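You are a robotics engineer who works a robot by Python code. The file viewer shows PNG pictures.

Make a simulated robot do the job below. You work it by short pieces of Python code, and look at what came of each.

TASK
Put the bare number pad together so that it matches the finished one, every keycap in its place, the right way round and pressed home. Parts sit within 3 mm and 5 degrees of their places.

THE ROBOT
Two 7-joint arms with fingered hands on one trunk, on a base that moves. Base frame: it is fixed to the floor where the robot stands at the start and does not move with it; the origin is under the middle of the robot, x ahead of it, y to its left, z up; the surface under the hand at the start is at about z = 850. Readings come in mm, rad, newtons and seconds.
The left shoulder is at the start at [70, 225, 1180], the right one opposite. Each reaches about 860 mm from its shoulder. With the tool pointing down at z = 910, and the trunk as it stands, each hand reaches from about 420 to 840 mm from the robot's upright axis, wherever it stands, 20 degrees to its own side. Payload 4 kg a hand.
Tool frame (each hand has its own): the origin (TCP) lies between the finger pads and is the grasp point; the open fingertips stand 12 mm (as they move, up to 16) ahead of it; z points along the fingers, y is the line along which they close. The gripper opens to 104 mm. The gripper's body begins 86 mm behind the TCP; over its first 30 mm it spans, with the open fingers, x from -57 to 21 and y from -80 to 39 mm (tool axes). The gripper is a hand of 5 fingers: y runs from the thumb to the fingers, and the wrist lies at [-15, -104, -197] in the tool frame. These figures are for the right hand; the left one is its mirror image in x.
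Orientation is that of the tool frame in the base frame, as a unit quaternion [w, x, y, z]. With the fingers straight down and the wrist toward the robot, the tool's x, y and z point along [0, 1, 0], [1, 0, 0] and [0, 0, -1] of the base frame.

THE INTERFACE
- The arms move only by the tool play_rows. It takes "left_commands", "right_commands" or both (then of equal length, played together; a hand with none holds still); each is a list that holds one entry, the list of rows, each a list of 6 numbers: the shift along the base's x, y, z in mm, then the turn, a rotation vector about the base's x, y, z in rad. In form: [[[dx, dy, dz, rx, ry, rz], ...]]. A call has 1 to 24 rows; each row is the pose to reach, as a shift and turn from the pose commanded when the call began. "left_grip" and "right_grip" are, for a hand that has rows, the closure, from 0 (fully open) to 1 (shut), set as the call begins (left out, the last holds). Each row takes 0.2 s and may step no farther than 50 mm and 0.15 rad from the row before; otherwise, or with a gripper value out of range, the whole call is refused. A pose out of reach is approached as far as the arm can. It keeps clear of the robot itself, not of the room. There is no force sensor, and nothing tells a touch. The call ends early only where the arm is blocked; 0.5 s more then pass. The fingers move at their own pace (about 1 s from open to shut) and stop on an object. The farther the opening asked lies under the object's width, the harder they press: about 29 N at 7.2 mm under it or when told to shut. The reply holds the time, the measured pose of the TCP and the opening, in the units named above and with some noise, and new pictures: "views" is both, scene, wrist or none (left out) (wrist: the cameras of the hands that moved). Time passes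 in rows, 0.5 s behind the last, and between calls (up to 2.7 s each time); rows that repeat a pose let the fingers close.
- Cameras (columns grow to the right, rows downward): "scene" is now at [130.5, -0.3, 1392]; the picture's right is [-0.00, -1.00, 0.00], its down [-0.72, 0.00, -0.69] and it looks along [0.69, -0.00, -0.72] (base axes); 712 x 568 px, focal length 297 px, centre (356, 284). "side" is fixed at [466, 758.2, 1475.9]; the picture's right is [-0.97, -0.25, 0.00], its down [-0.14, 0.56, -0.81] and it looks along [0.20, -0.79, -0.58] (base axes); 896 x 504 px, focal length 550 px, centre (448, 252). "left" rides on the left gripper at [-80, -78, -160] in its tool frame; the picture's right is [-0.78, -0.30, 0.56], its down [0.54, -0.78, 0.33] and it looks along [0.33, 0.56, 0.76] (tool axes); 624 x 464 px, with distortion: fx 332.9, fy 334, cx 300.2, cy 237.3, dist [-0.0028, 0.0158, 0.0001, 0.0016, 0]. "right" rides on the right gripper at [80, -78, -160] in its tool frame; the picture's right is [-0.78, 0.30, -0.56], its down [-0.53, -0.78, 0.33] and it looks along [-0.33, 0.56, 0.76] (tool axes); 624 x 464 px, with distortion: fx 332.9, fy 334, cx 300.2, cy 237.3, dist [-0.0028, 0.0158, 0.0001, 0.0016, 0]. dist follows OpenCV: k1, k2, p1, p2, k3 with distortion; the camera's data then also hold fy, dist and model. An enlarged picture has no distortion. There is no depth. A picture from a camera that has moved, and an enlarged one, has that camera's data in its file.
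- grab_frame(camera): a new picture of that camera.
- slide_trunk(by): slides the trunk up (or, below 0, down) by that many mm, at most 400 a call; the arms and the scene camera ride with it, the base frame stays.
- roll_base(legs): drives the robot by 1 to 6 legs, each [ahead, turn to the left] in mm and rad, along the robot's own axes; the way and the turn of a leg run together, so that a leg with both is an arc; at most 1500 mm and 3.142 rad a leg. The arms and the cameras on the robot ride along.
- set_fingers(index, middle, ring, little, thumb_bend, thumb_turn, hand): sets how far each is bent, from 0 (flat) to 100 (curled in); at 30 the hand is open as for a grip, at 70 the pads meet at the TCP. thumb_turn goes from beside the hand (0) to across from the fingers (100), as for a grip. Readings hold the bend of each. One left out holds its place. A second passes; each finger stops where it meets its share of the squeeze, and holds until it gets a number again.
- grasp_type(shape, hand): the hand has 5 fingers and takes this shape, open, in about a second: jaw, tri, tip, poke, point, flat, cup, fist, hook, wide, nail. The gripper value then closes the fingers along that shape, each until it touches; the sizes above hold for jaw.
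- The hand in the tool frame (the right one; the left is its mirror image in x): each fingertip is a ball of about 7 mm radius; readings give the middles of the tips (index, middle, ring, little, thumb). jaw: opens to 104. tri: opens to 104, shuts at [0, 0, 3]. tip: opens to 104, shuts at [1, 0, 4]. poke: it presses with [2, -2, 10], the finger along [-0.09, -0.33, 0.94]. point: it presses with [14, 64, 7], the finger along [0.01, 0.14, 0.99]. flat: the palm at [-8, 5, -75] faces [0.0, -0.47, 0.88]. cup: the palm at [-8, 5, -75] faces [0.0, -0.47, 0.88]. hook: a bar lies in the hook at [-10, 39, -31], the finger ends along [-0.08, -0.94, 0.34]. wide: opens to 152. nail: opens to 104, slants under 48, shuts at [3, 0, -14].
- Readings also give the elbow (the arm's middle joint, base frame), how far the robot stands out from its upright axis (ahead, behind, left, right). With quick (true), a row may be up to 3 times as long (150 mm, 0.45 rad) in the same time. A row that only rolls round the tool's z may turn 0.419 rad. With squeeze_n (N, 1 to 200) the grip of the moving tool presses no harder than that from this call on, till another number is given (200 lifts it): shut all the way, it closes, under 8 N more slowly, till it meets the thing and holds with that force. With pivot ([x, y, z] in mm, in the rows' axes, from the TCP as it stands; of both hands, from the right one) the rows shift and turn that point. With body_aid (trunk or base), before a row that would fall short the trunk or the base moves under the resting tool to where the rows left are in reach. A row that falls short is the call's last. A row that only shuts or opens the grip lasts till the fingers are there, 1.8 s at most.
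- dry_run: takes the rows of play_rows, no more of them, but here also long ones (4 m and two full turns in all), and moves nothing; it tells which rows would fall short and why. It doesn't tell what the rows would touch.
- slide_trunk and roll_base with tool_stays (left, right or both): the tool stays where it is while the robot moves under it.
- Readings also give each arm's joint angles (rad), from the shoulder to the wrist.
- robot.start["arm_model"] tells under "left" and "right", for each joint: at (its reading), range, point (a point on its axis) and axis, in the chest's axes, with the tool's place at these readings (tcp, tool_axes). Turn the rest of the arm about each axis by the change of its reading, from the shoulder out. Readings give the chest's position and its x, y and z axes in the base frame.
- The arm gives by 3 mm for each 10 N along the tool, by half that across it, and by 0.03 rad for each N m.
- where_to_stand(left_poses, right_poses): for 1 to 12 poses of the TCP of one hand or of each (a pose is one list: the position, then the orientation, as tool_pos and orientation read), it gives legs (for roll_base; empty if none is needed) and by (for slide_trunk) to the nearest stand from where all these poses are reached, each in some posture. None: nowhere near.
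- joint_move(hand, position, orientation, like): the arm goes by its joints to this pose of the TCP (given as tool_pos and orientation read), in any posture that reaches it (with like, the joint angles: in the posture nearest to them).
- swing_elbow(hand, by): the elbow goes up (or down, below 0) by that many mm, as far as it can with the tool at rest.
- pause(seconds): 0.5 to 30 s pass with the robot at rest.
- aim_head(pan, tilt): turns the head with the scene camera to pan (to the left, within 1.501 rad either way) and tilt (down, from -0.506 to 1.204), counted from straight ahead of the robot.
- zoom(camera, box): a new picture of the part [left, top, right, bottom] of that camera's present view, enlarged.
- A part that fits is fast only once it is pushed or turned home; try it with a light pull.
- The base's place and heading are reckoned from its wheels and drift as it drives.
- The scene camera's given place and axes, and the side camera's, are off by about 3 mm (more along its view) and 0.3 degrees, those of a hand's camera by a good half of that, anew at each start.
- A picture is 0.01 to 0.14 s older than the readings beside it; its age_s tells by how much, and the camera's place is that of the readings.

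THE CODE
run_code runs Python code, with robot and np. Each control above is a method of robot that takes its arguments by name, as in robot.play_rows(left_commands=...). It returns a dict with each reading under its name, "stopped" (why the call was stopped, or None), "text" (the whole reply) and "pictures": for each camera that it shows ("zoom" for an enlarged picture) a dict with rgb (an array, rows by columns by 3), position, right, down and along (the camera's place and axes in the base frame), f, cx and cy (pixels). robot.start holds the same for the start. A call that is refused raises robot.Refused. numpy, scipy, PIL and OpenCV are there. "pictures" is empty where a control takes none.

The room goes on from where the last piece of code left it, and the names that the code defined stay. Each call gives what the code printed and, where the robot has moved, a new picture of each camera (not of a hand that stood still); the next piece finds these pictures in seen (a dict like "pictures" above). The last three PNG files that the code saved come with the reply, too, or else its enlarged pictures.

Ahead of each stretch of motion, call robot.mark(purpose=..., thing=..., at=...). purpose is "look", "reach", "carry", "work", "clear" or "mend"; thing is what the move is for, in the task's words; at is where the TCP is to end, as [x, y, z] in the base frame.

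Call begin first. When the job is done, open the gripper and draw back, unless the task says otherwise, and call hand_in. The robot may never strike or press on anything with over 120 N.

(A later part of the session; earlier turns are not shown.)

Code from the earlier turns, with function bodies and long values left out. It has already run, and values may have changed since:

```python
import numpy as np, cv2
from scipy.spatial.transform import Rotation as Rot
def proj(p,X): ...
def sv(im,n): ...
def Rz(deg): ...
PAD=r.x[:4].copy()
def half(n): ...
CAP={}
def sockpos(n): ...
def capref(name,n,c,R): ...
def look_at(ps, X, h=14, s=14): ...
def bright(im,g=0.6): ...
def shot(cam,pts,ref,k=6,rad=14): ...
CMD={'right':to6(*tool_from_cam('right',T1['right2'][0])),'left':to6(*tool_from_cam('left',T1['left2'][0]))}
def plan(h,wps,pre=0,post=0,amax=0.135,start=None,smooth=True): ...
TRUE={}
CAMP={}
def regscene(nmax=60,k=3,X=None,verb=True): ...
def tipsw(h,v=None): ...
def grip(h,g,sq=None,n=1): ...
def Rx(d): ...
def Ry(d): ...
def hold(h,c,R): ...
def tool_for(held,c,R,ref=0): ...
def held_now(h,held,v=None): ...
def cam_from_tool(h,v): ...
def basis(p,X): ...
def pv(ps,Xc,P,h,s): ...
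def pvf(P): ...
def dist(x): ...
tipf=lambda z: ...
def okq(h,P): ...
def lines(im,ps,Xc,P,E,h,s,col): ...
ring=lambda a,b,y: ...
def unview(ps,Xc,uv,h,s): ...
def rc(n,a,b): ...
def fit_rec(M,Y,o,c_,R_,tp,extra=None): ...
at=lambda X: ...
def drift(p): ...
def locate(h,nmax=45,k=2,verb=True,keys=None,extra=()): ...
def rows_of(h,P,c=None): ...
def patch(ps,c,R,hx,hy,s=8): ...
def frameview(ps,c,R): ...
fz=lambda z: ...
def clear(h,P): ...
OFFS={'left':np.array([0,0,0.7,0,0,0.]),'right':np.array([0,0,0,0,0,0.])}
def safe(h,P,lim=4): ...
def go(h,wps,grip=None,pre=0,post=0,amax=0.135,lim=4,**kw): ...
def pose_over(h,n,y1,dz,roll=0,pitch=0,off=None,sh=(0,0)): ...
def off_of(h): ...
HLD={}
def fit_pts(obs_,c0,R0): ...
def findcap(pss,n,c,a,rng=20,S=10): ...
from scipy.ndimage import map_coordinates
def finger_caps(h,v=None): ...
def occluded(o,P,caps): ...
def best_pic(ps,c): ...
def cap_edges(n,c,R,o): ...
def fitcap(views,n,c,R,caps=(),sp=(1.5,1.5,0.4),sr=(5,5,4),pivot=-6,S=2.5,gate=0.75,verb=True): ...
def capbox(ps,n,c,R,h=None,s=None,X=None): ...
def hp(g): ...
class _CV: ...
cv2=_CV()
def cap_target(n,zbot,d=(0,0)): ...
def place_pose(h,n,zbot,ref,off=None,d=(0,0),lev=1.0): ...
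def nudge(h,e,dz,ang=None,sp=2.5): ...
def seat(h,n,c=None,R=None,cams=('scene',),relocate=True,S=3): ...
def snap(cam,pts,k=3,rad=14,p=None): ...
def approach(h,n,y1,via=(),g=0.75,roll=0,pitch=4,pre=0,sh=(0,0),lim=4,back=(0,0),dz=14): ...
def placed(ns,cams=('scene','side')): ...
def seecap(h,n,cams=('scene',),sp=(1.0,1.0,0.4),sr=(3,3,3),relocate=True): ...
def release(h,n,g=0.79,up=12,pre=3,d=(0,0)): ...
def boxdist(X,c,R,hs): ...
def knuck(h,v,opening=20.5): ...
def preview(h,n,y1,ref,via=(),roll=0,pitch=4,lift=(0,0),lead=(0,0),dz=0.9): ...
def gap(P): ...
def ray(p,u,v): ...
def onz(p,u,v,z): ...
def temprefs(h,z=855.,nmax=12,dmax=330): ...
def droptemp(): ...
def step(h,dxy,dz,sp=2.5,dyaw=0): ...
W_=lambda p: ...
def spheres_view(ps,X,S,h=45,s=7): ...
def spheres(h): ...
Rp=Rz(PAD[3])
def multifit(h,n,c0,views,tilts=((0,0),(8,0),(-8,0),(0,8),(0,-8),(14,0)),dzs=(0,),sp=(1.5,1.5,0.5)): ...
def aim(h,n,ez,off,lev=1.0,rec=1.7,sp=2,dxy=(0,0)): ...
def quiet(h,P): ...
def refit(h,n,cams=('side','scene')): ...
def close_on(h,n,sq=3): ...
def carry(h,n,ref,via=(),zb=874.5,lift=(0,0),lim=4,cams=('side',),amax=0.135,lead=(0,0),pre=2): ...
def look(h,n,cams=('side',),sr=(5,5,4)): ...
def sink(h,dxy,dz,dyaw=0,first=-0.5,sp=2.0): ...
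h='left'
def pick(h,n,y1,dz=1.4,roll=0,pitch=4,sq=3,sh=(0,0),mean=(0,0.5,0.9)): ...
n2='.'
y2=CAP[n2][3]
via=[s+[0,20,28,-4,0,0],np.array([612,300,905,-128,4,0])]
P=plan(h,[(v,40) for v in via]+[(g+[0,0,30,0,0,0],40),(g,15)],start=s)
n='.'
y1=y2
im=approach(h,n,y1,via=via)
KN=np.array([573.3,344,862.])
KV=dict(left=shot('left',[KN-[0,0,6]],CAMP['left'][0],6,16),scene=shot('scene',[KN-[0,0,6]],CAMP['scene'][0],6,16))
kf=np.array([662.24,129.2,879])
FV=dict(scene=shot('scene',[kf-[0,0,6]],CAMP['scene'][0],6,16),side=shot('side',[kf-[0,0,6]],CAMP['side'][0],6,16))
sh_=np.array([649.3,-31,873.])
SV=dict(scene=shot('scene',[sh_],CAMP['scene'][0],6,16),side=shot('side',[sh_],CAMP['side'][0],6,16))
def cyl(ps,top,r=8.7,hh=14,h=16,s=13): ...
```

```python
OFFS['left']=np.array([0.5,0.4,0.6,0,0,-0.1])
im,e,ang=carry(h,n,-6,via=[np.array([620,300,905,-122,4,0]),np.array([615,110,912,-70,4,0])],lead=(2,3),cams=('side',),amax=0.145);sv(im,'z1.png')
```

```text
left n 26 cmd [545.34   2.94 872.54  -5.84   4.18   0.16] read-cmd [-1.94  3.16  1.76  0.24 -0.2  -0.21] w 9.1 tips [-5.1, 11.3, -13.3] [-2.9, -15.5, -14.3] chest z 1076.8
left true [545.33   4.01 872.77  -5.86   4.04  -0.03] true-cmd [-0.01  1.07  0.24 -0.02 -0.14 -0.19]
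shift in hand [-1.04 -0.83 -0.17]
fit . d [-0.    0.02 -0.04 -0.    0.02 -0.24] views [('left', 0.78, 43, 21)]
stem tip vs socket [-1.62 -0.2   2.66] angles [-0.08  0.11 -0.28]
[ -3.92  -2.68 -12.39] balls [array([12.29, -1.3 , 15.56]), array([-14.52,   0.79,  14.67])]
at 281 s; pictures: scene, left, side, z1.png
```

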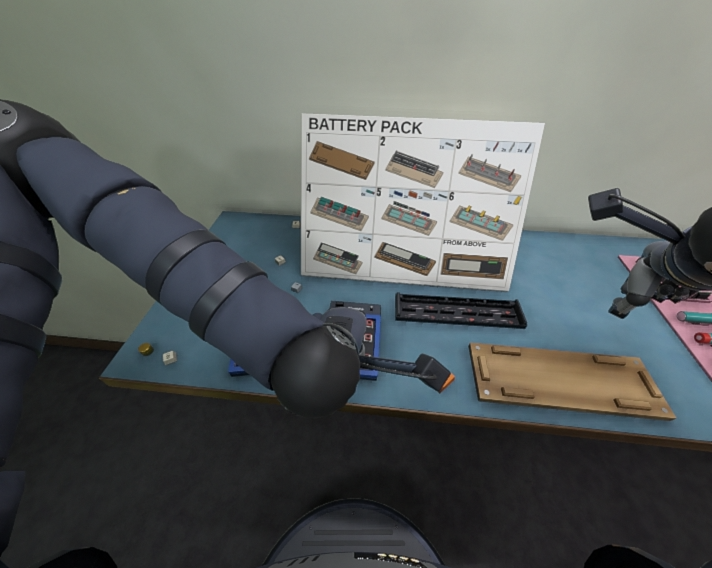

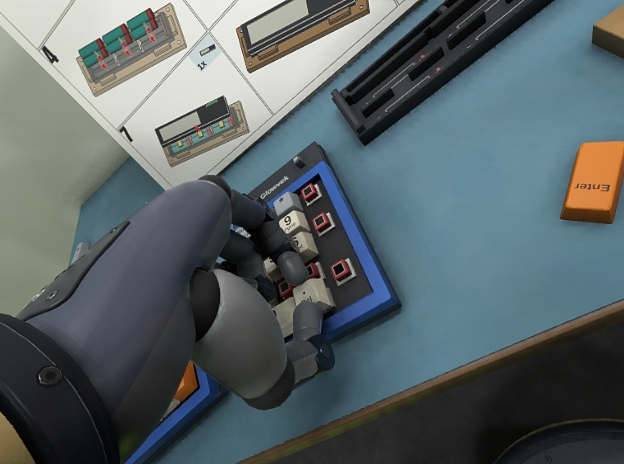

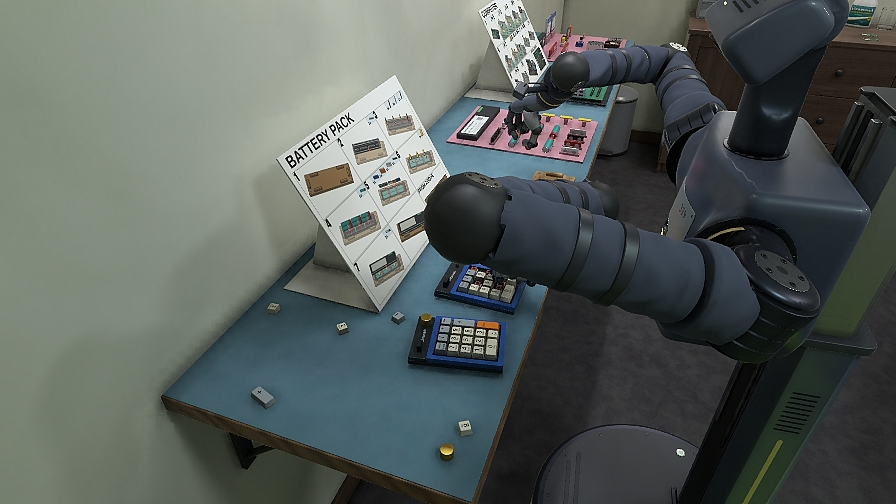

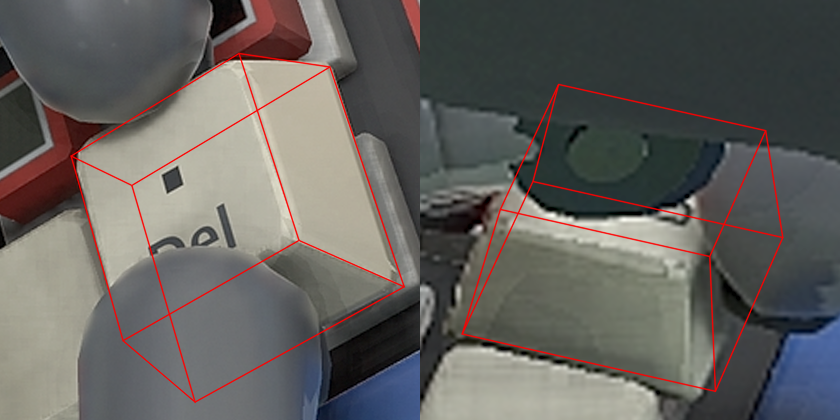

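```python
def depthscan(h,n,cam,rng=np.arange(-2,5.01,0.25),faces=None):
    c0,R=held_now(h,HLD[h]);o=np.array(CAMP[h][0]['position']);u=(c0-o)/abs((c0-o)[2])
    ps=shot(cam,[c0],CAMP[cam][0],6,18);p=best_pic(ps,c0);ppm=p['f']/np.linalg.norm(c0-p['position']);col=cv2.GaussianBlur(p['rgb'].astype(np.float32),(0,0),max(0.8,ppm*0.15));sc=[]
    for dz in rng:
        c=c0+u*dz;P,Dn,W=cap_edges(n,c,R,p['position']);Pw=P@R.T+c;uv=proj(p,Pw);d=proj(p,Pw+Dn@R.T)-uv;nn=np.c_[-d[:,1],d[:,0]]/np.linalg.norm(d,axis=1)[:,None]
        f=lambda Q:np.stack([map_coordinates(col[...,k],[Q[:,1],Q[:,0]],order=1,mode='nearest') for k in range(3)],-1)
        g=np.linalg.norm(f(uv+nn*0.2*ppm)-f(uv-nn*0.2*ppm),axis=1);sc.append((np.minimum(g,40)*W).mean())
    sc=np.array(sc);j=sc.argmax();print('depth',rng[j],np.round(sc,1).tolist());return c0+u*rng[j],R,ps,u
c,R,pd_,u=depthscan(h,n,'side');c0=held_now(h,HLD[h])[0]
sv(np.hstack([capbox(pd_,n,c,R)]+[capbox(pd_,n,c0+u*d,R) for d in (1,1.75,2.5)]),'z1.png');print(Rp.T@(c+R@[0,0,-11]-sockpos(n)),hold(h,c,R)[0])
```

```text
depth 0.75 [2.7, 2.9, 3.2, 3.6, 3.9, 3.6, 2.9, 3.0, 3.3, 9.1, 10.0, 10.4, 6.2, 6.1, 6.5, 7.2, 7.9, 8.7, 9.1, 9.5, 9.9, 9.7, 9.8, 9.2, 7.6, 6.8, 6.5, 8.1, 8.5]
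[-1.17  0.2   1.91] [ -3.53  -2.29 -11.61]
at 281 s; pictures: z1.png
```

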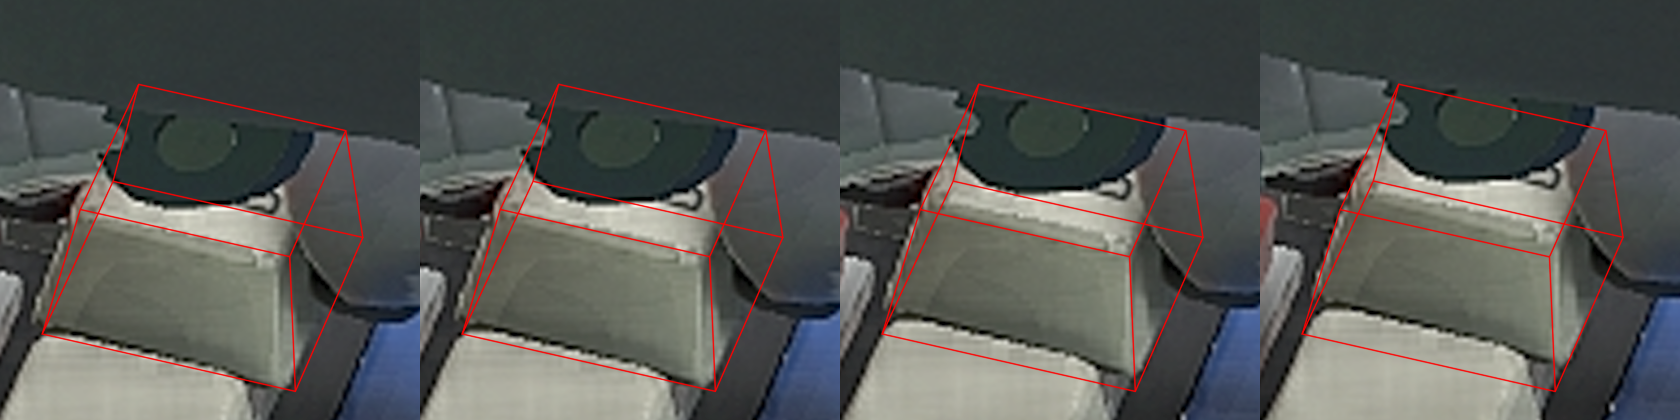

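```python
HLD[h]=hold(h,c+Rp@[0.2,0,0],R)
step(h,(0.5,0.1),-2.9,1.6);e,ang=look(h,n);print(depthscan(h,n,'side')[0])
```

```text
left n 2 cmd [545.85   2.99 869.64  -5.84   4.18   0.16] read-cmd [-1.85  1.91  2.46  0.24 -0.03 -0.2 ] w 9.1 tips [-5.1, 11.3, -13.3] [-2.9, -15.5, -14.3] chest z 1078.2
left true [547.01   3.66 870.83  -5.85   4.1    0.  ] true-cmd [ 1.16  0.67  1.2  -0.01 -0.08 -0.16]
shift in hand [-0.19 -0.02 -0.04]
fit . d [-0.02  0.01 -0.03 -0.01  0.32 -0.39] views [('left', 0.78, 42, 26)]
stem tip vs socket [ 0.51  0.02 -0.1 ] angles [-0.07  0.31 -0.77]
[ -3.53  -2.27 -11.54] balls [array([13.98, -1.48, 13.63]), array([-12.83,   0.61,  12.71])]
depth -1.5 [5.0, 10.1, 10.4, 10.3, 5.1, 4.3, 4.6, 5.1, 5.3, 5.3, 5.5, 6.0, 6.5, 7.3, 8.9, 9.7, 10.0, 9.9, 8.8, 7.7, 6.6, 5.4, 5.1, 5.3, 6.7, 8.0, 8.2, 8.3, 8.6]
[542.6   -0.23 883.68]
at 282 s; pictures: scene, side, z1.png
```

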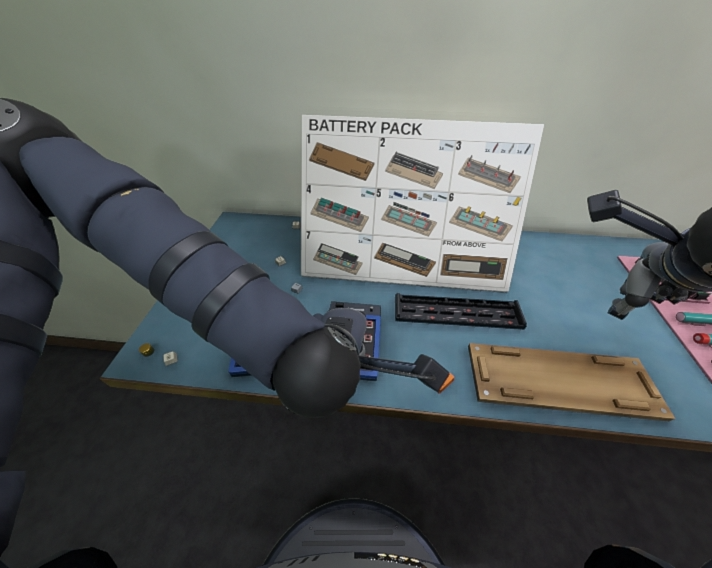

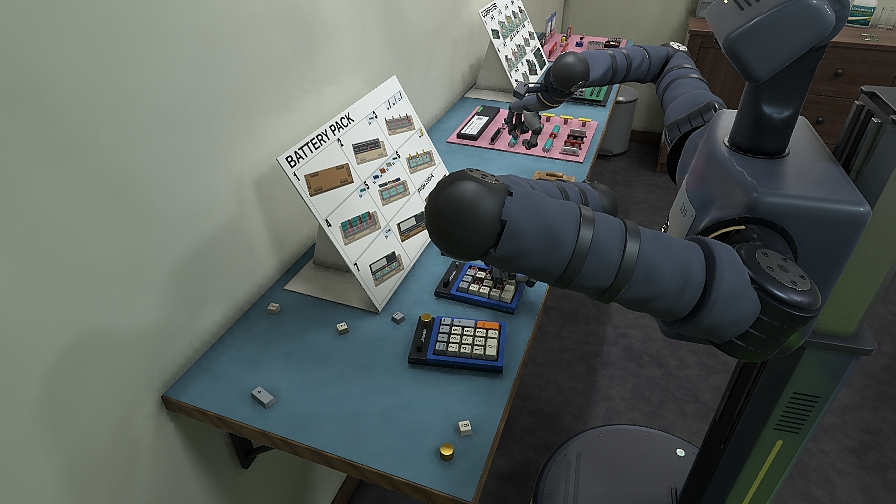

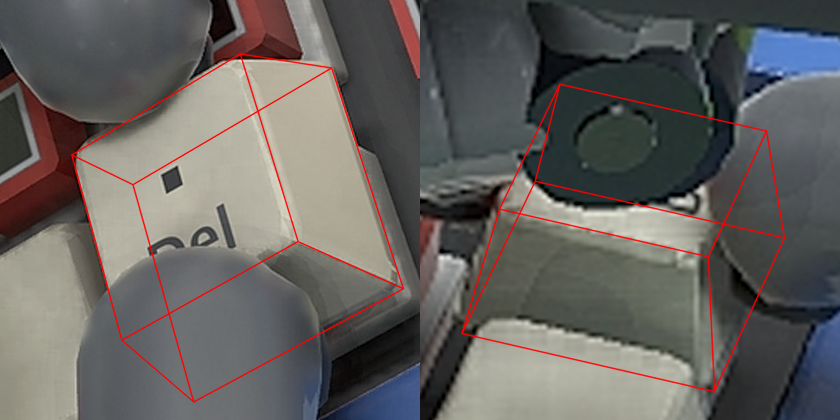

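```python
sink(h,(-0.45,0),-4.3);e,ang=look(h,n)
```

```text
left n 3 cmd [545.4    3.04 865.34  -5.84   4.18   0.16] read-cmd [-0.7   2.76  0.86  0.24 -0.03 -0.2 ] w 9.2 tips [-5.1, 11.3, -13.3] [-2.9, -15.5, -14.3] chest z 1078.1
left true [546.21   3.76 865.61  -5.82   4.08  -0.04] true-cmd [ 0.81  0.73  0.27  0.01 -0.1  -0.2 ]
shift in hand [-0.07  0.03 -0.04]
fit . d [-0. -0. -0.  0. -0.  0.] views [('left', 0.8, 41, 32)]
stem tip vs socket [-0.37  0.01 -5.35] angles [-0.4   0.41 -0.71]
[ -3.51  -2.34 -11.51] balls [array([13.19, -1.45,  8.4 ]), array([-13.62,   0.63,   7.49])]
at 283 s; pictures: scene, left, side, z1.png
```

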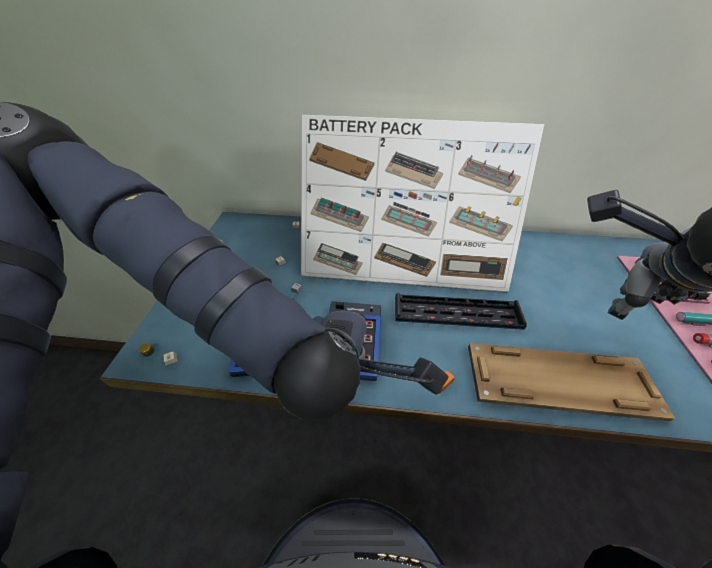

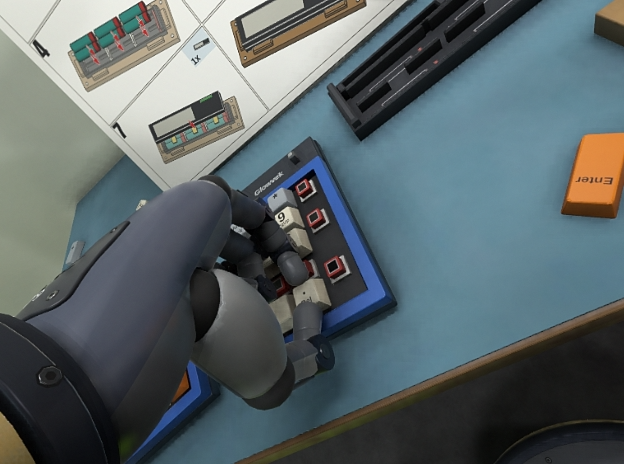

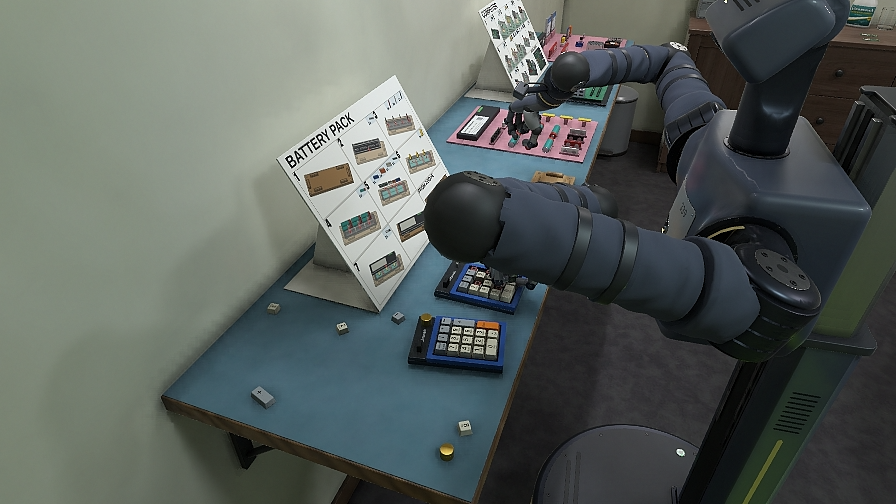

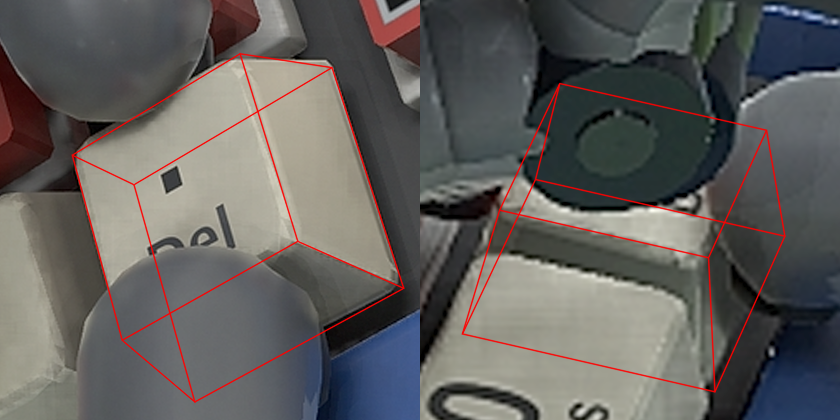

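```python
ps=shot('side',[np.array([890,90,860.])],CAMP['side'][0],3,110)
im=bright(patch(ps,np.array([880,90,850.]),np.eye(3),110,110,4));sv(im,'z1.png')
n='3';s=CMD[h]+[0,0,12,0,0,0];print(CAP[n])
for roll in (14,20,26,32):
    y1=CAP[n][3]-270;g=pose_over(h,n,y1,1.2,roll,4,np.zeros(6))
    via=[s+[8,10,28,-5,0,0],np.array([720,190,920,-55,4,roll*0.6]),np.array([880,215,895,-85,4,roll])]
    P=plan(h,[(v,40) for v in via]+[(g+[-8,10,29,0,0,0],40),(g,12)],start=s)
    g,w2,P2=preview(h,n,y1,84,via=[np.array([870,215,900,-78,4,roll]),np.array([700,170,915,-10,4,roll])],roll=roll,lift=(-8,8),lead=(4,6))
    print(roll,clear(h,P),quiet(h,P),'|',clear(h,P2),quiet(h,np.vstack([P,P2])),len(P2))
```

```text
[928.64 145.34 859.1  180.2 ]
14 {'poster': (39, 'pip', 9), 'wall': (-2, 'pip4', 18), 'table': (-24, 'tknuck', 18)}  18: joint 4 at its end (1 is at the shoulder); short by 12.0 mm and 0.0 ra | {'poster': (33, 'pip', 10), 'wall': (-2, 'pip4', 0), 'table': (-15, 'tknuck', 0)}  9: the arm is stretched; short by 21.0 mm and 0.0 rad; another posture of  33
20 {'poster': (38, 'pip', 9), 'wall': (3, 'pip4', 18), 'table': (-25, 'tknuck', 18)} ok | {'poster': (30, 'pip', 10), 'wall': (3, 'pip4', 0), 'table': (-15, 'tknuck', 0)} ok 33
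26 {'poster': (38, 'pip', 9), 'wall': (8, 'pip4', 18), 'table': (-25, 'tknuck', 18)} ok | {'poster': (27, 'pip', 10), 'wall': (8, 'pip4', 0), 'table': (-15, 'tknuck', 0)} ok 33
32 {'poster': (37, 'pip', 9), 'wall': (14, 'pip4', 18), 'table': (-25, 'tknuck', 18)} ok | {'poster': (24, 'pip', 10), 'wall': (14, 'pip4', 0), 'table': (-15, 'tknuck', 0)} ok 33
at 283 s; pictures: scene, side, z1.png
```

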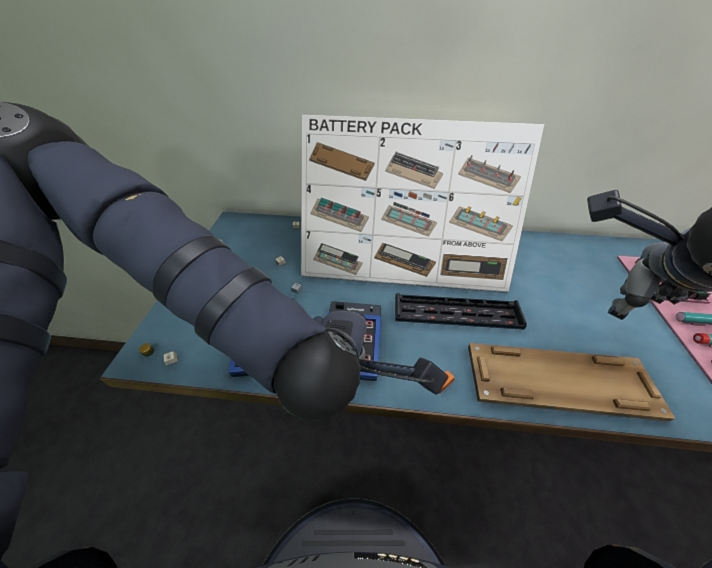

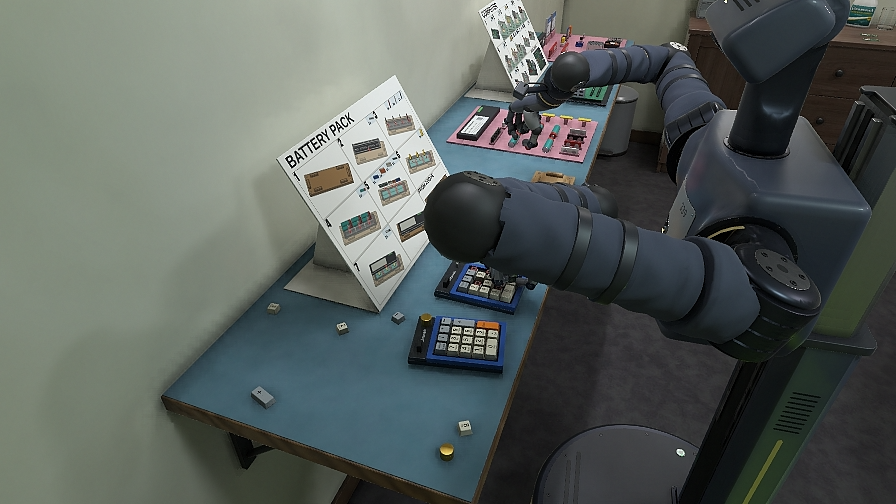

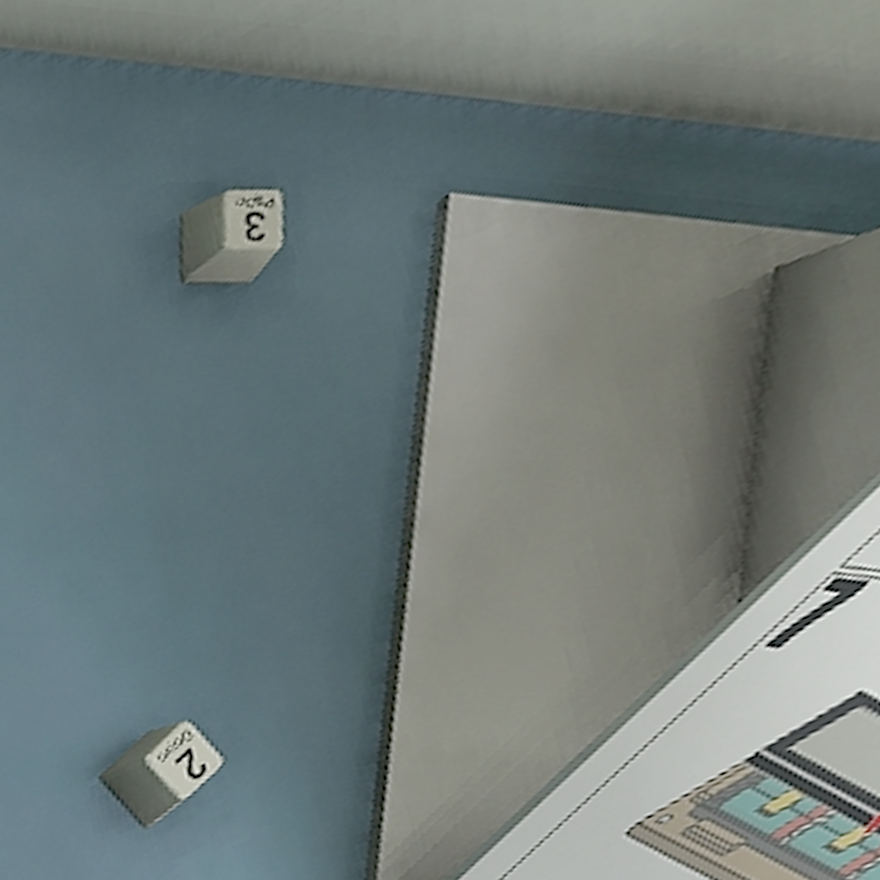

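```python
release(h,'.');roll=26;y1=CAP[n][3]-270;s=CMD[h].copy();OFFS['left']=np.array([0,0.3,0.3,0,0,-0.1])
via=[s+[10,6,28,-5,0,2],np.array([720,190,920,-55,4,roll*0.6]),np.array([880,215,895,-85,4,roll])]
im=approach(h,n,y1,via=via,g=0.77,roll=roll,back=(-8,10));sv(im,'z1.png');sv(placed('.',('scene',)),'z2.png');print(clear(h,TRUE[h]))
```

```text
left n 5 cmd [545.4    3.04 877.34  -5.84   4.18   0.16] read-cmd [-1.1  -0.44  0.06  0.24 -0.03 -0.2 ] w 22.3 tips [-2.7, 18.8, -13.6] [-3.0, -19.4, -15.1] chest z 1078.1
left n 19 cmd [937.57 142.58 861.5  -89.8    4.    26.1 ] read-cmd [-2.37  2.12  1.5   0.12  0.19  0.04] w 23.6 tips [-2.8, 20.4, -14.3] [-2.9, -20.0, -15.1] chest z 1080.5
left true [937.03 142.12 861.66 -89.76   4.12  26.34] true-cmd [-0.54 -0.46  0.17  0.04  0.12  0.24]
fit 3 d [-0.11  0.09 -0.    0.01  0.    0.03] views [('left', 0.98, 59, 37)]
balls [array([ 0.46, 22.78, 15.57]), array([  0.93, -17.57,  13.35])]
fit . d [ 0.03 -0.03  0.01 -0.74 -0.36 -2.  ] views [('scene', 0.85, 50, 50)]
  seat . [-0.03  0.1 ] z 876.61 ang [-0.74 -0.36 -2.  ]
{'poster': (62, 'back', 0), 'wall': (9, 'pip4', 0), 'table': (-12, 'tknuck', 0)}
at 289 s; pictures: scene, left, side, z1.png, z2.png
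```

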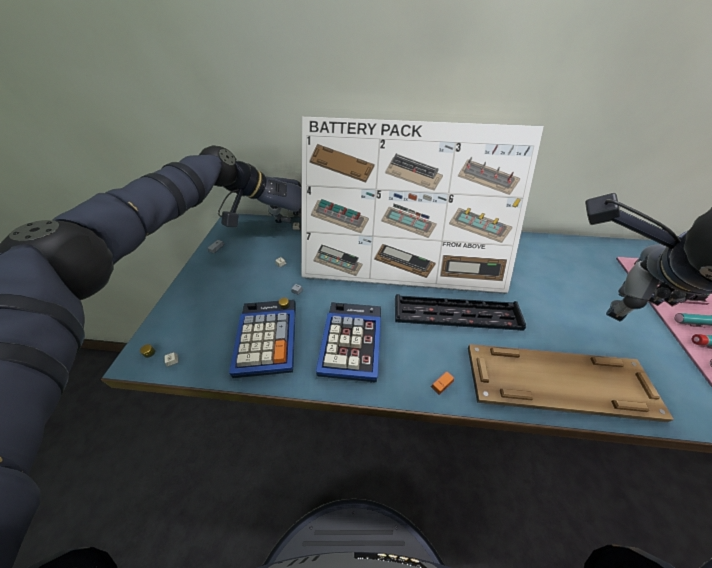

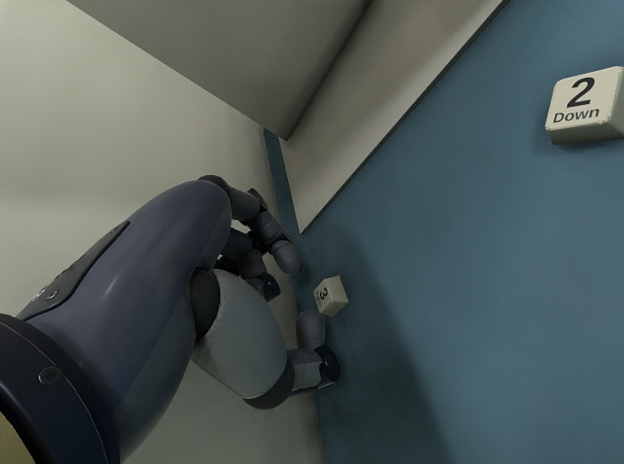

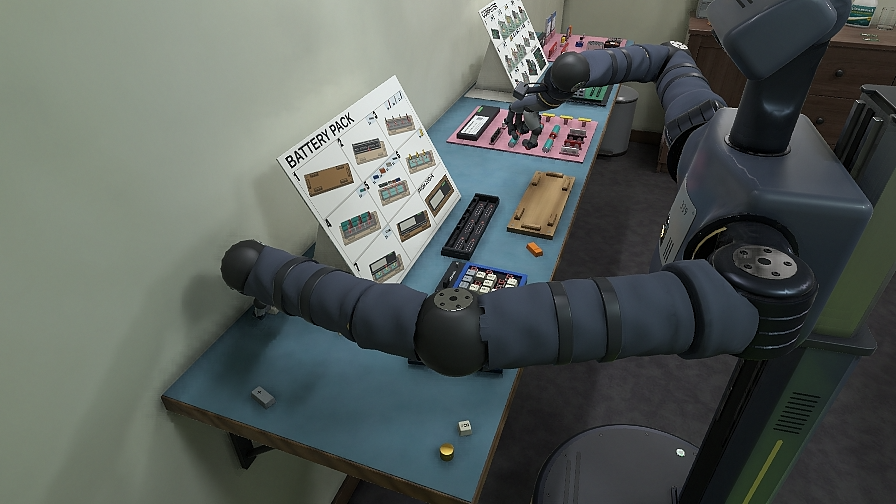

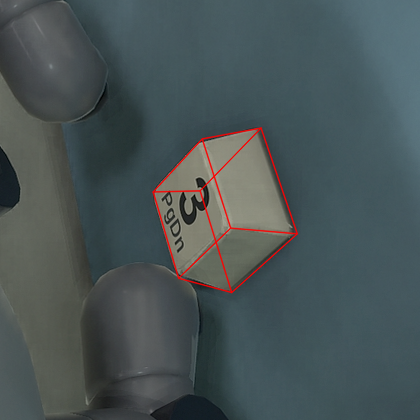

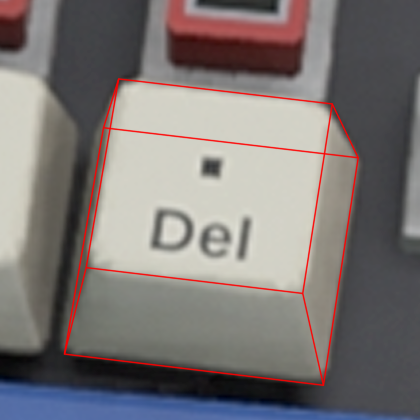

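```python
capref('K.','.',cap_target('.',865.5),Rz(PAD[3]-2))
sv(pick(h,n,y1,dz=1.2,roll=roll,mean=(-0.5,0,0.7)),'z1.png');print(np.degrees(Rot.from_matrix(Rz(CAP[n][3]).T@held_now(h,HLD[h])[1]).as_rotvec()))
```

```text
left n 3 cmd [938.09 143.11 848.26 -89.84   3.88  25.76] read-cmd [-1.49  2.89  2.04  0.2   0.2  -0.09] w 23.6 tips [-2.8, 20.4, -14.3] [-2.9, -20.0, -15.1] chest z 1080.4
left n 1 cmd [938.09 143.11 848.26 -89.84   3.88  25.76] read-cmd [-1.69  3.29  2.44  0.2   0.2  -0.09] w 10.8 tips [-3.5, 12.5, -12.8] [-2.5, -15.1, -15.3] chest z 1080.4
left true [937.25 143.81 847.66 -89.6    4.05  25.65] true-cmd [-0.84  0.71 -0.6   0.24  0.16 -0.1 ]
fit 3 d [ 0.64 -0.88 -0.1   0.19 -0.08  0.88] views [('left', 0.94, 48, 22)]
balls [array([-0.36, 14.26, -0.51]), array([ -0.51, -13.46,   0.32])]
held [ -3.34  -1.68 -14.35]
[ 0.19 -0.08  0.88]
at 292 s; pictures: scene, left, side, z1.png
```

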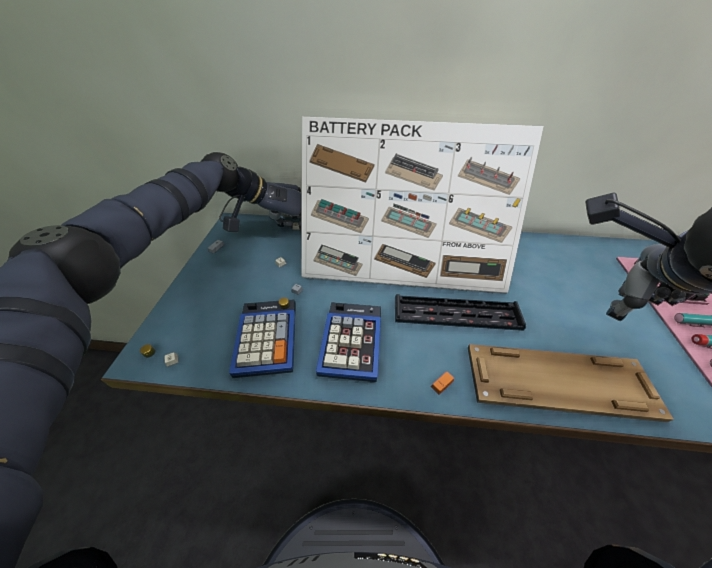

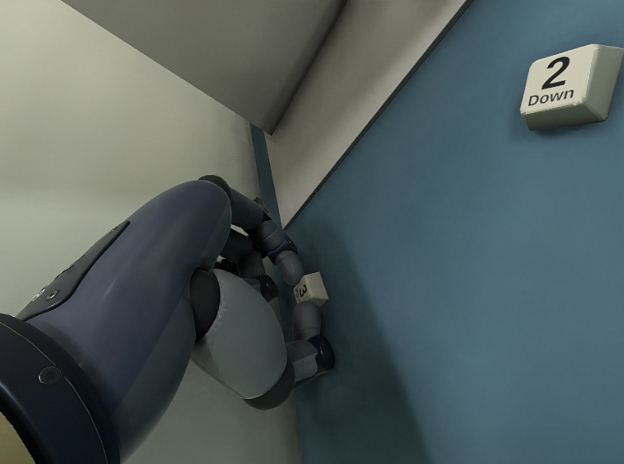

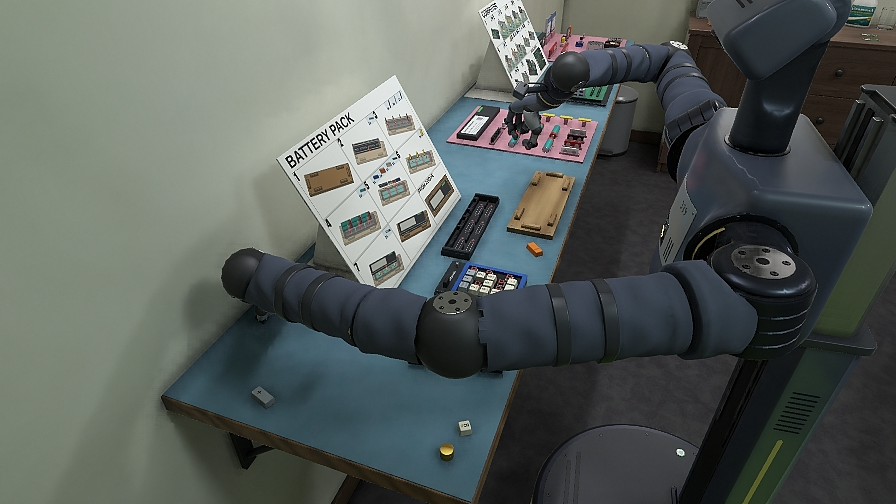

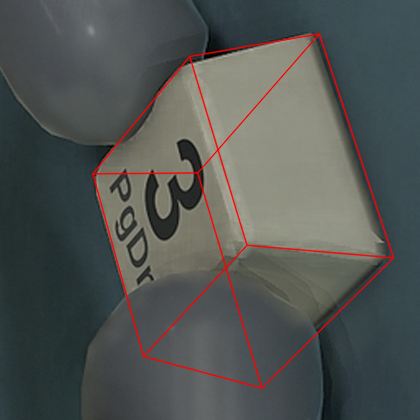

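```python
OFFS['left']=np.array([0.2,0.6,0.6,0,0,-0.1])
im,e,ang=carry(h,n,84,via=[np.array([870,218,900,-78,4,roll]),np.array([700,172,915,-10,4,roll])],zb=876,lift=(-8,8),lead=(4,6),cams=('scene','side'),amax=0.145,lim=3);sv(im,'z1.png')
```

```text
left n 34 cmd [552.81   1.4  875.06  83.23   3.86  25.83] read-cmd [-1.71  1.6   3.24  0.22  0.07 -0.12] w 9.9 tips [-3.1, 11.1, -12.8] [-2.5, -15.1, -15.3] chest z 1079.7
left true [553.6    2.76 876.37  83.18   3.84  25.71] true-cmd [ 0.79  1.36  1.31 -0.05 -0.02 -0.12]
shift in hand [ 0.66 -0.5  -0.33]
fit 3 d [ 0.    0.03 -0.04  0.03 -0.43  0.02] views [('left', 0.89, 43, 17)]
stem tip vs socket [1.32 0.35 5.07] angles [ 0.04 -1.05  0.08]
[ -4.05  -2.17 -14.32] balls [array([-0.23, 13.66, 16.  ]), array([ -0.03, -12.65,  16.75])]
at 300 s; pictures: scene, left, side, z1.png
```

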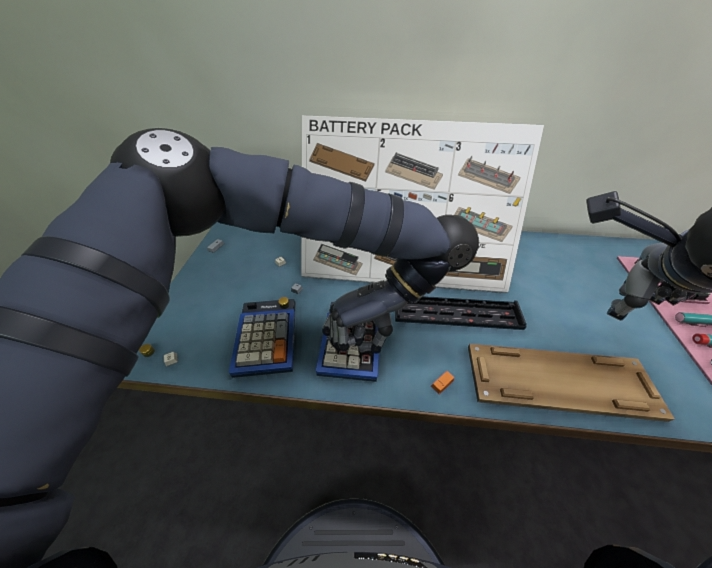

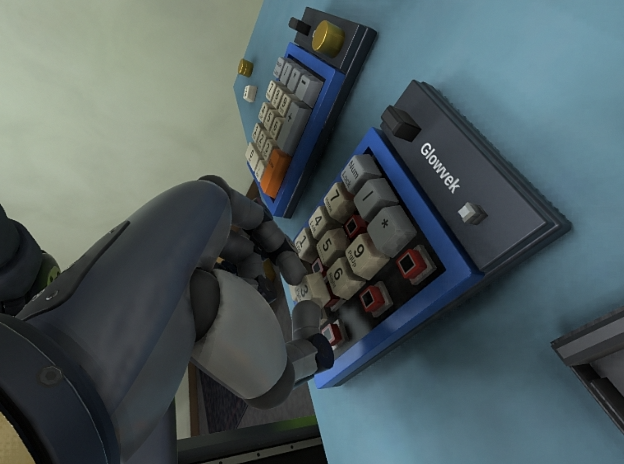

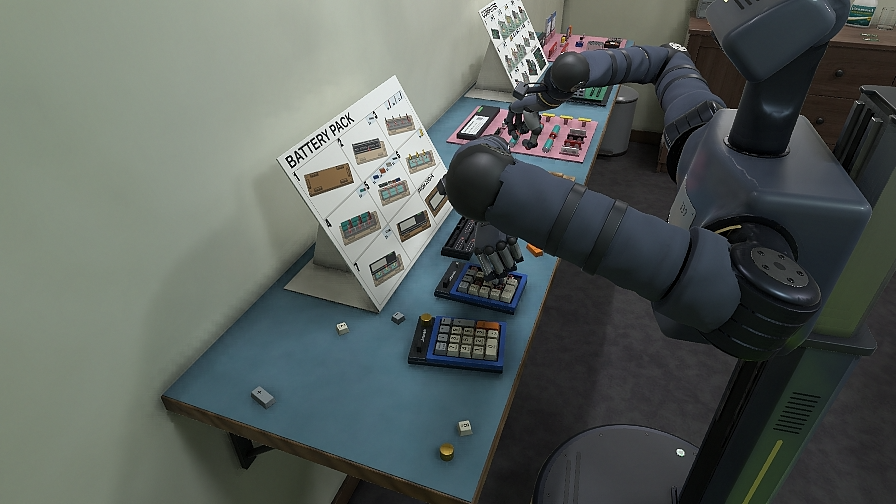

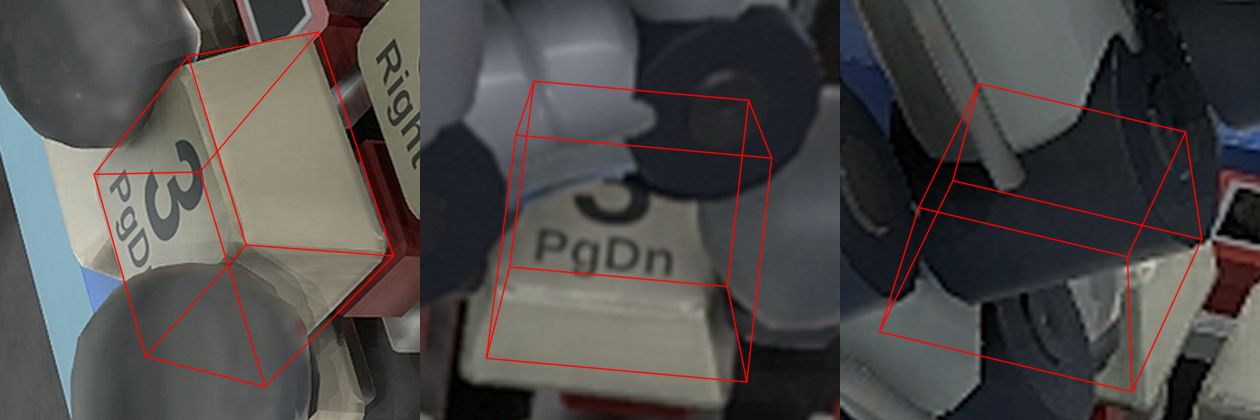

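```python
def mask_for(cam,c,R,a,b,r,dist=50):
    o=np.array(CAMP[cam][0]['position']);out=[]
    for p in (a,b):
        X=c+R@np.array(p,float);d=(o-X)/np.linalg.norm(o-X);out.append(X+d*dist)
    return (out[0],out[1],r)
def fit2(h,n,cam,masks,dz=0,S=4,gate=0.6):
    c,R=held_now(h,HLD[h]);o=np.array(CAMP[h][0]['position']);u=(c-o)/abs((c-o)[2]);c=c+u*dz
    V={h:shot(h,[c],CAMP[h][0],5,16+sum(half(n))),cam:shot(cam,[c],CAMP[cam][0],6,16+sum(half(n)))}
    for it in range(2):
        out=fitcap(V,n,c,R,finger_caps(h)+[mask_for(cam,c,R,*m) for m in masks],(2,2,1.5),(4,4,4),S=S if it==0 else 2,gate=gate)
        if out is not None: c,R=out
    HLD[h]=hold(h,c,R);Rp=Rz(PAD[3]);e=Rp.T@(c+R@[0,0,-11]-sockpos(n));ang=np.degrees(Rot.from_matrix(Rp.T@R).as_rotvec())
    print('stem',e,'ang',ang,'held',HLD[h][0]);sv(np.hstack([capbox(V[k],n,c,R) for k in V]),'z1.png');return e,ang
e,ang=fit2(h,n,'scene',[((7,-12,0),(7,12,0),5.2)],dz=1.6)
```

```text
fit 3 d [ 0.74 -0.36  0.51  0.69 -0.01 -0.03] views [('left', 0.9, 42, 28), ('scene', 0.89, 21, 19)]
fit 3 d [ 0.    0.   -0.    0.1  -0.04  0.  ] views [('left', 0.91, 42, 28), ('scene', 0.91, 21, 19)]
stem [-0.15  1.48  3.99] ang [ 0.83 -1.1   0.06] held [ -3.21  -1.28 -12.64]
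at 300 s; pictures: z1.png
```

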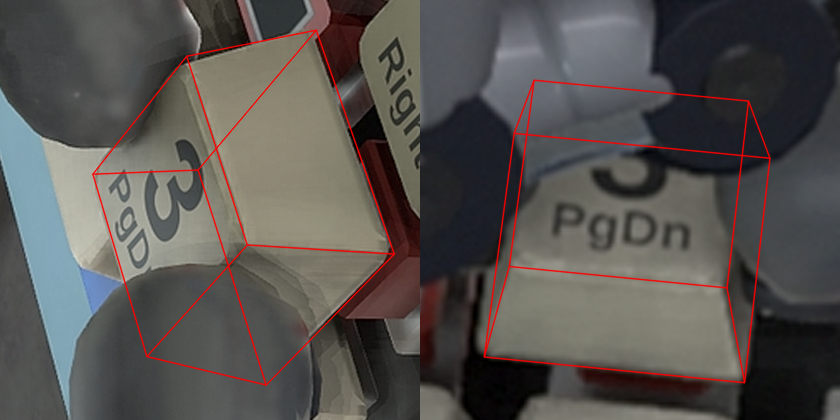

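```python
step(h,(0.3,-1.25),-4.5,1.7);locate(h,verb=False);regscene(30,verb=False);e,ang=fit2(h,n,'scene',[((7,-12,0),(7,12,0),5.2)])
```

```text
left n 3 cmd [552.97   0.12 870.56  83.23   3.86  25.83] read-cmd [-1.57  1.88  3.24  0.22  0.07 -0.12] w 9.9 tips [-3.1, 11.1, -12.8] [-2.5, -15.1, -15.3] chest z 1079.9
left true [553.15   1.06 872.3   83.19   3.8   25.66] true-cmd [ 0.17  0.93  1.73 -0.04 -0.05 -0.17]
fit 3 d [ 0.05 -0.04  0.02  0.05  0.06  0.  ] views [('left', 0.91, 39, 29), ('scene', 0.87, 21, 17)]
fit 3 d [-0.01  0.01 -0.01 -0.01  0.07  0.06] views [('left', 0.92, 39, 28), ('scene', 0.89, 20, 17)]
stem [-0.39 -0.29 -0.07] ang [ 0.83 -1.01  0.14] held [ -3.25  -1.32 -12.68]
at 301 s; pictures: scene, left, side, z1.png
```

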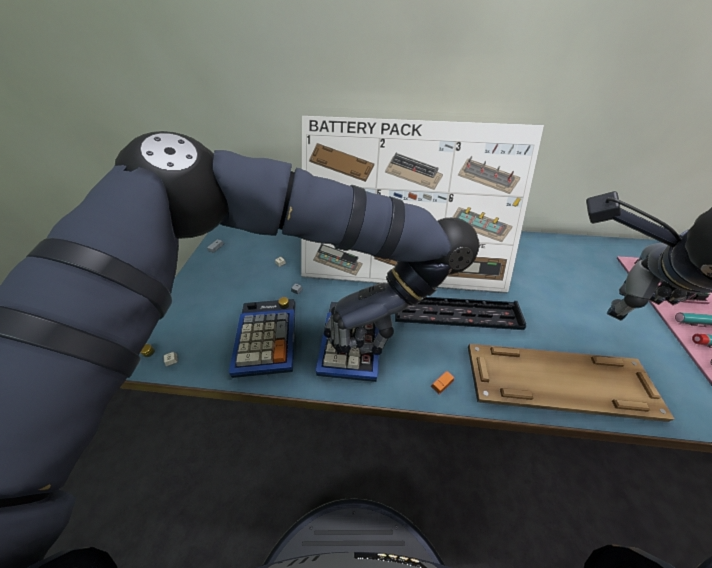

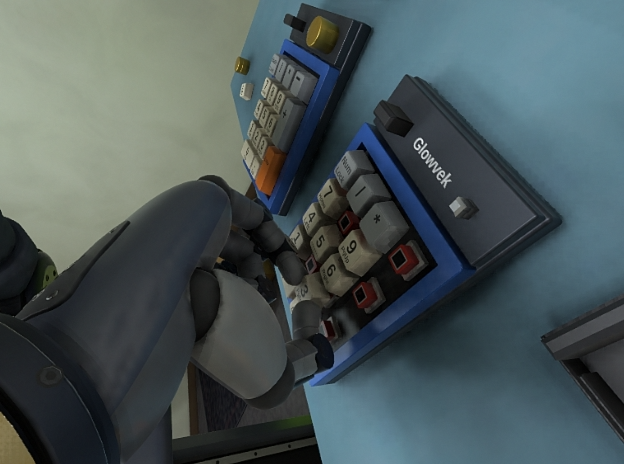

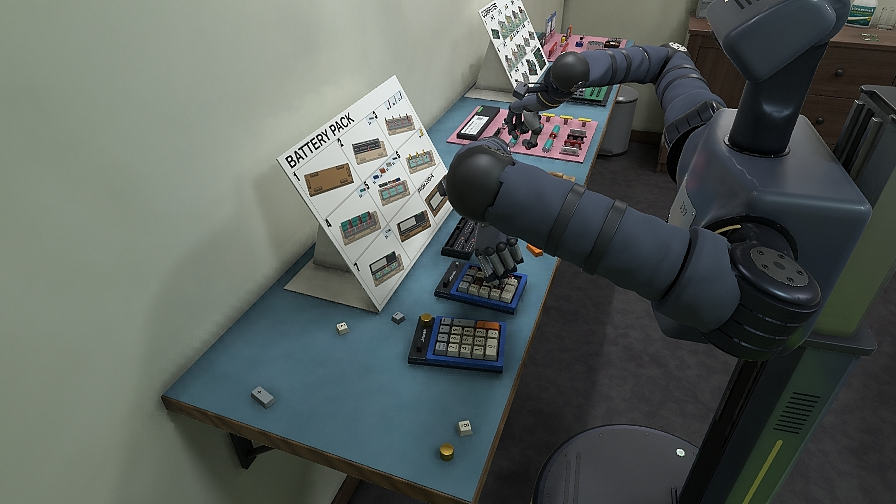

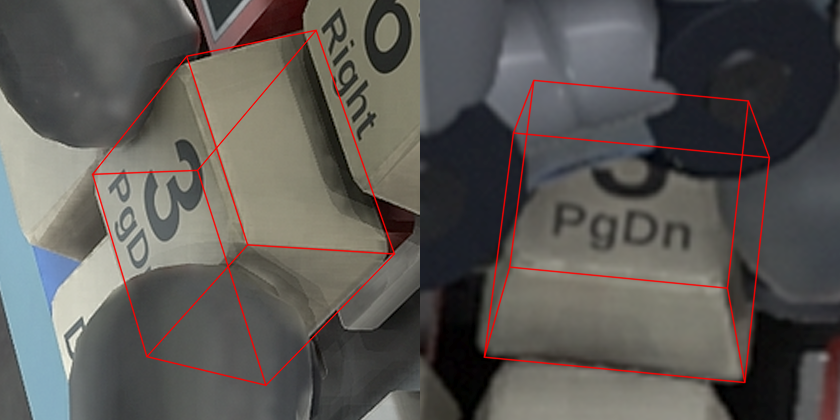

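```python
step(h,(0.25,0.05),-3.6,1.9);locate(h,verb=False);regscene(30,verb=False);e,ang=fit2(h,n,'scene',[((7,-12,0),(7,12,0),5.2)])
# Enter by the right hand, long axis
hr='right';yE=CAP['E'][3]-180;print(CAP['E'])
g,w2,P2=preview(hr,'E',yE,-186,via=[np.array([530,-125,900,-70,2,0])],pitch=2,lead=(0,-6),dz=1.5)
P=plan(hr,[(g+[0,-10,40,0,0,0],45),(g,15)]);print(g,w2,clear(hr,P2),quiet(hr,P),quiet(hr,np.vstack([P,P2])))
```

```text
left n 2 cmd [553.23   0.15 866.96  83.23   3.86  25.83] read-cmd [-0.73  1.25  2.74  0.11  0.03 -0.01] w 9.9 tips [-3.0, 12.6, -12.6] [-2.4, -15.3, -14.5] chest z 1079.9
left true [553.89   0.87 868.61  83.16   3.78  25.65] true-cmd [ 0.67  0.72  1.64 -0.08 -0.07 -0.18]
fit 3 d [-0.06  0.06  0.14 -0.04  0.03 -0.16] views [('left', 0.86, 35, 28), ('scene', 0.87, 9, 8)]
fit 3 d [-0.01  0.01 -0.   -0.01  0.03 -0.01] views [('left', 0.85, 35, 26), ('scene', 0.87, 10, 9)]
stem [ 0.29 -0.34 -3.62] ang [ 0.76 -0.96 -0.07] held [ -3.13  -1.24 -12.77]
[ 518.7  -138.62  858.77  129.71]
[ 517.44 -142.25  846.33  -50.29    2.      0.  ] [ 548.81  -15.92  873.56 -186.08    2.      0.  ] {'poster': (121, 'wrist', 25), 'wall': (248, 'wrist', 20), 'table': (-13, 'tknuck', 0)}  2: joint 4 at its end (1 is at the shoulder); short by 12.0 mm and 0.0 rad  2: joint 4 at its end (1 is at the shoulder); short by 12.0 mm and 0.0 rad
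at 301 s; pictures: scene, left, side, z1.png
```

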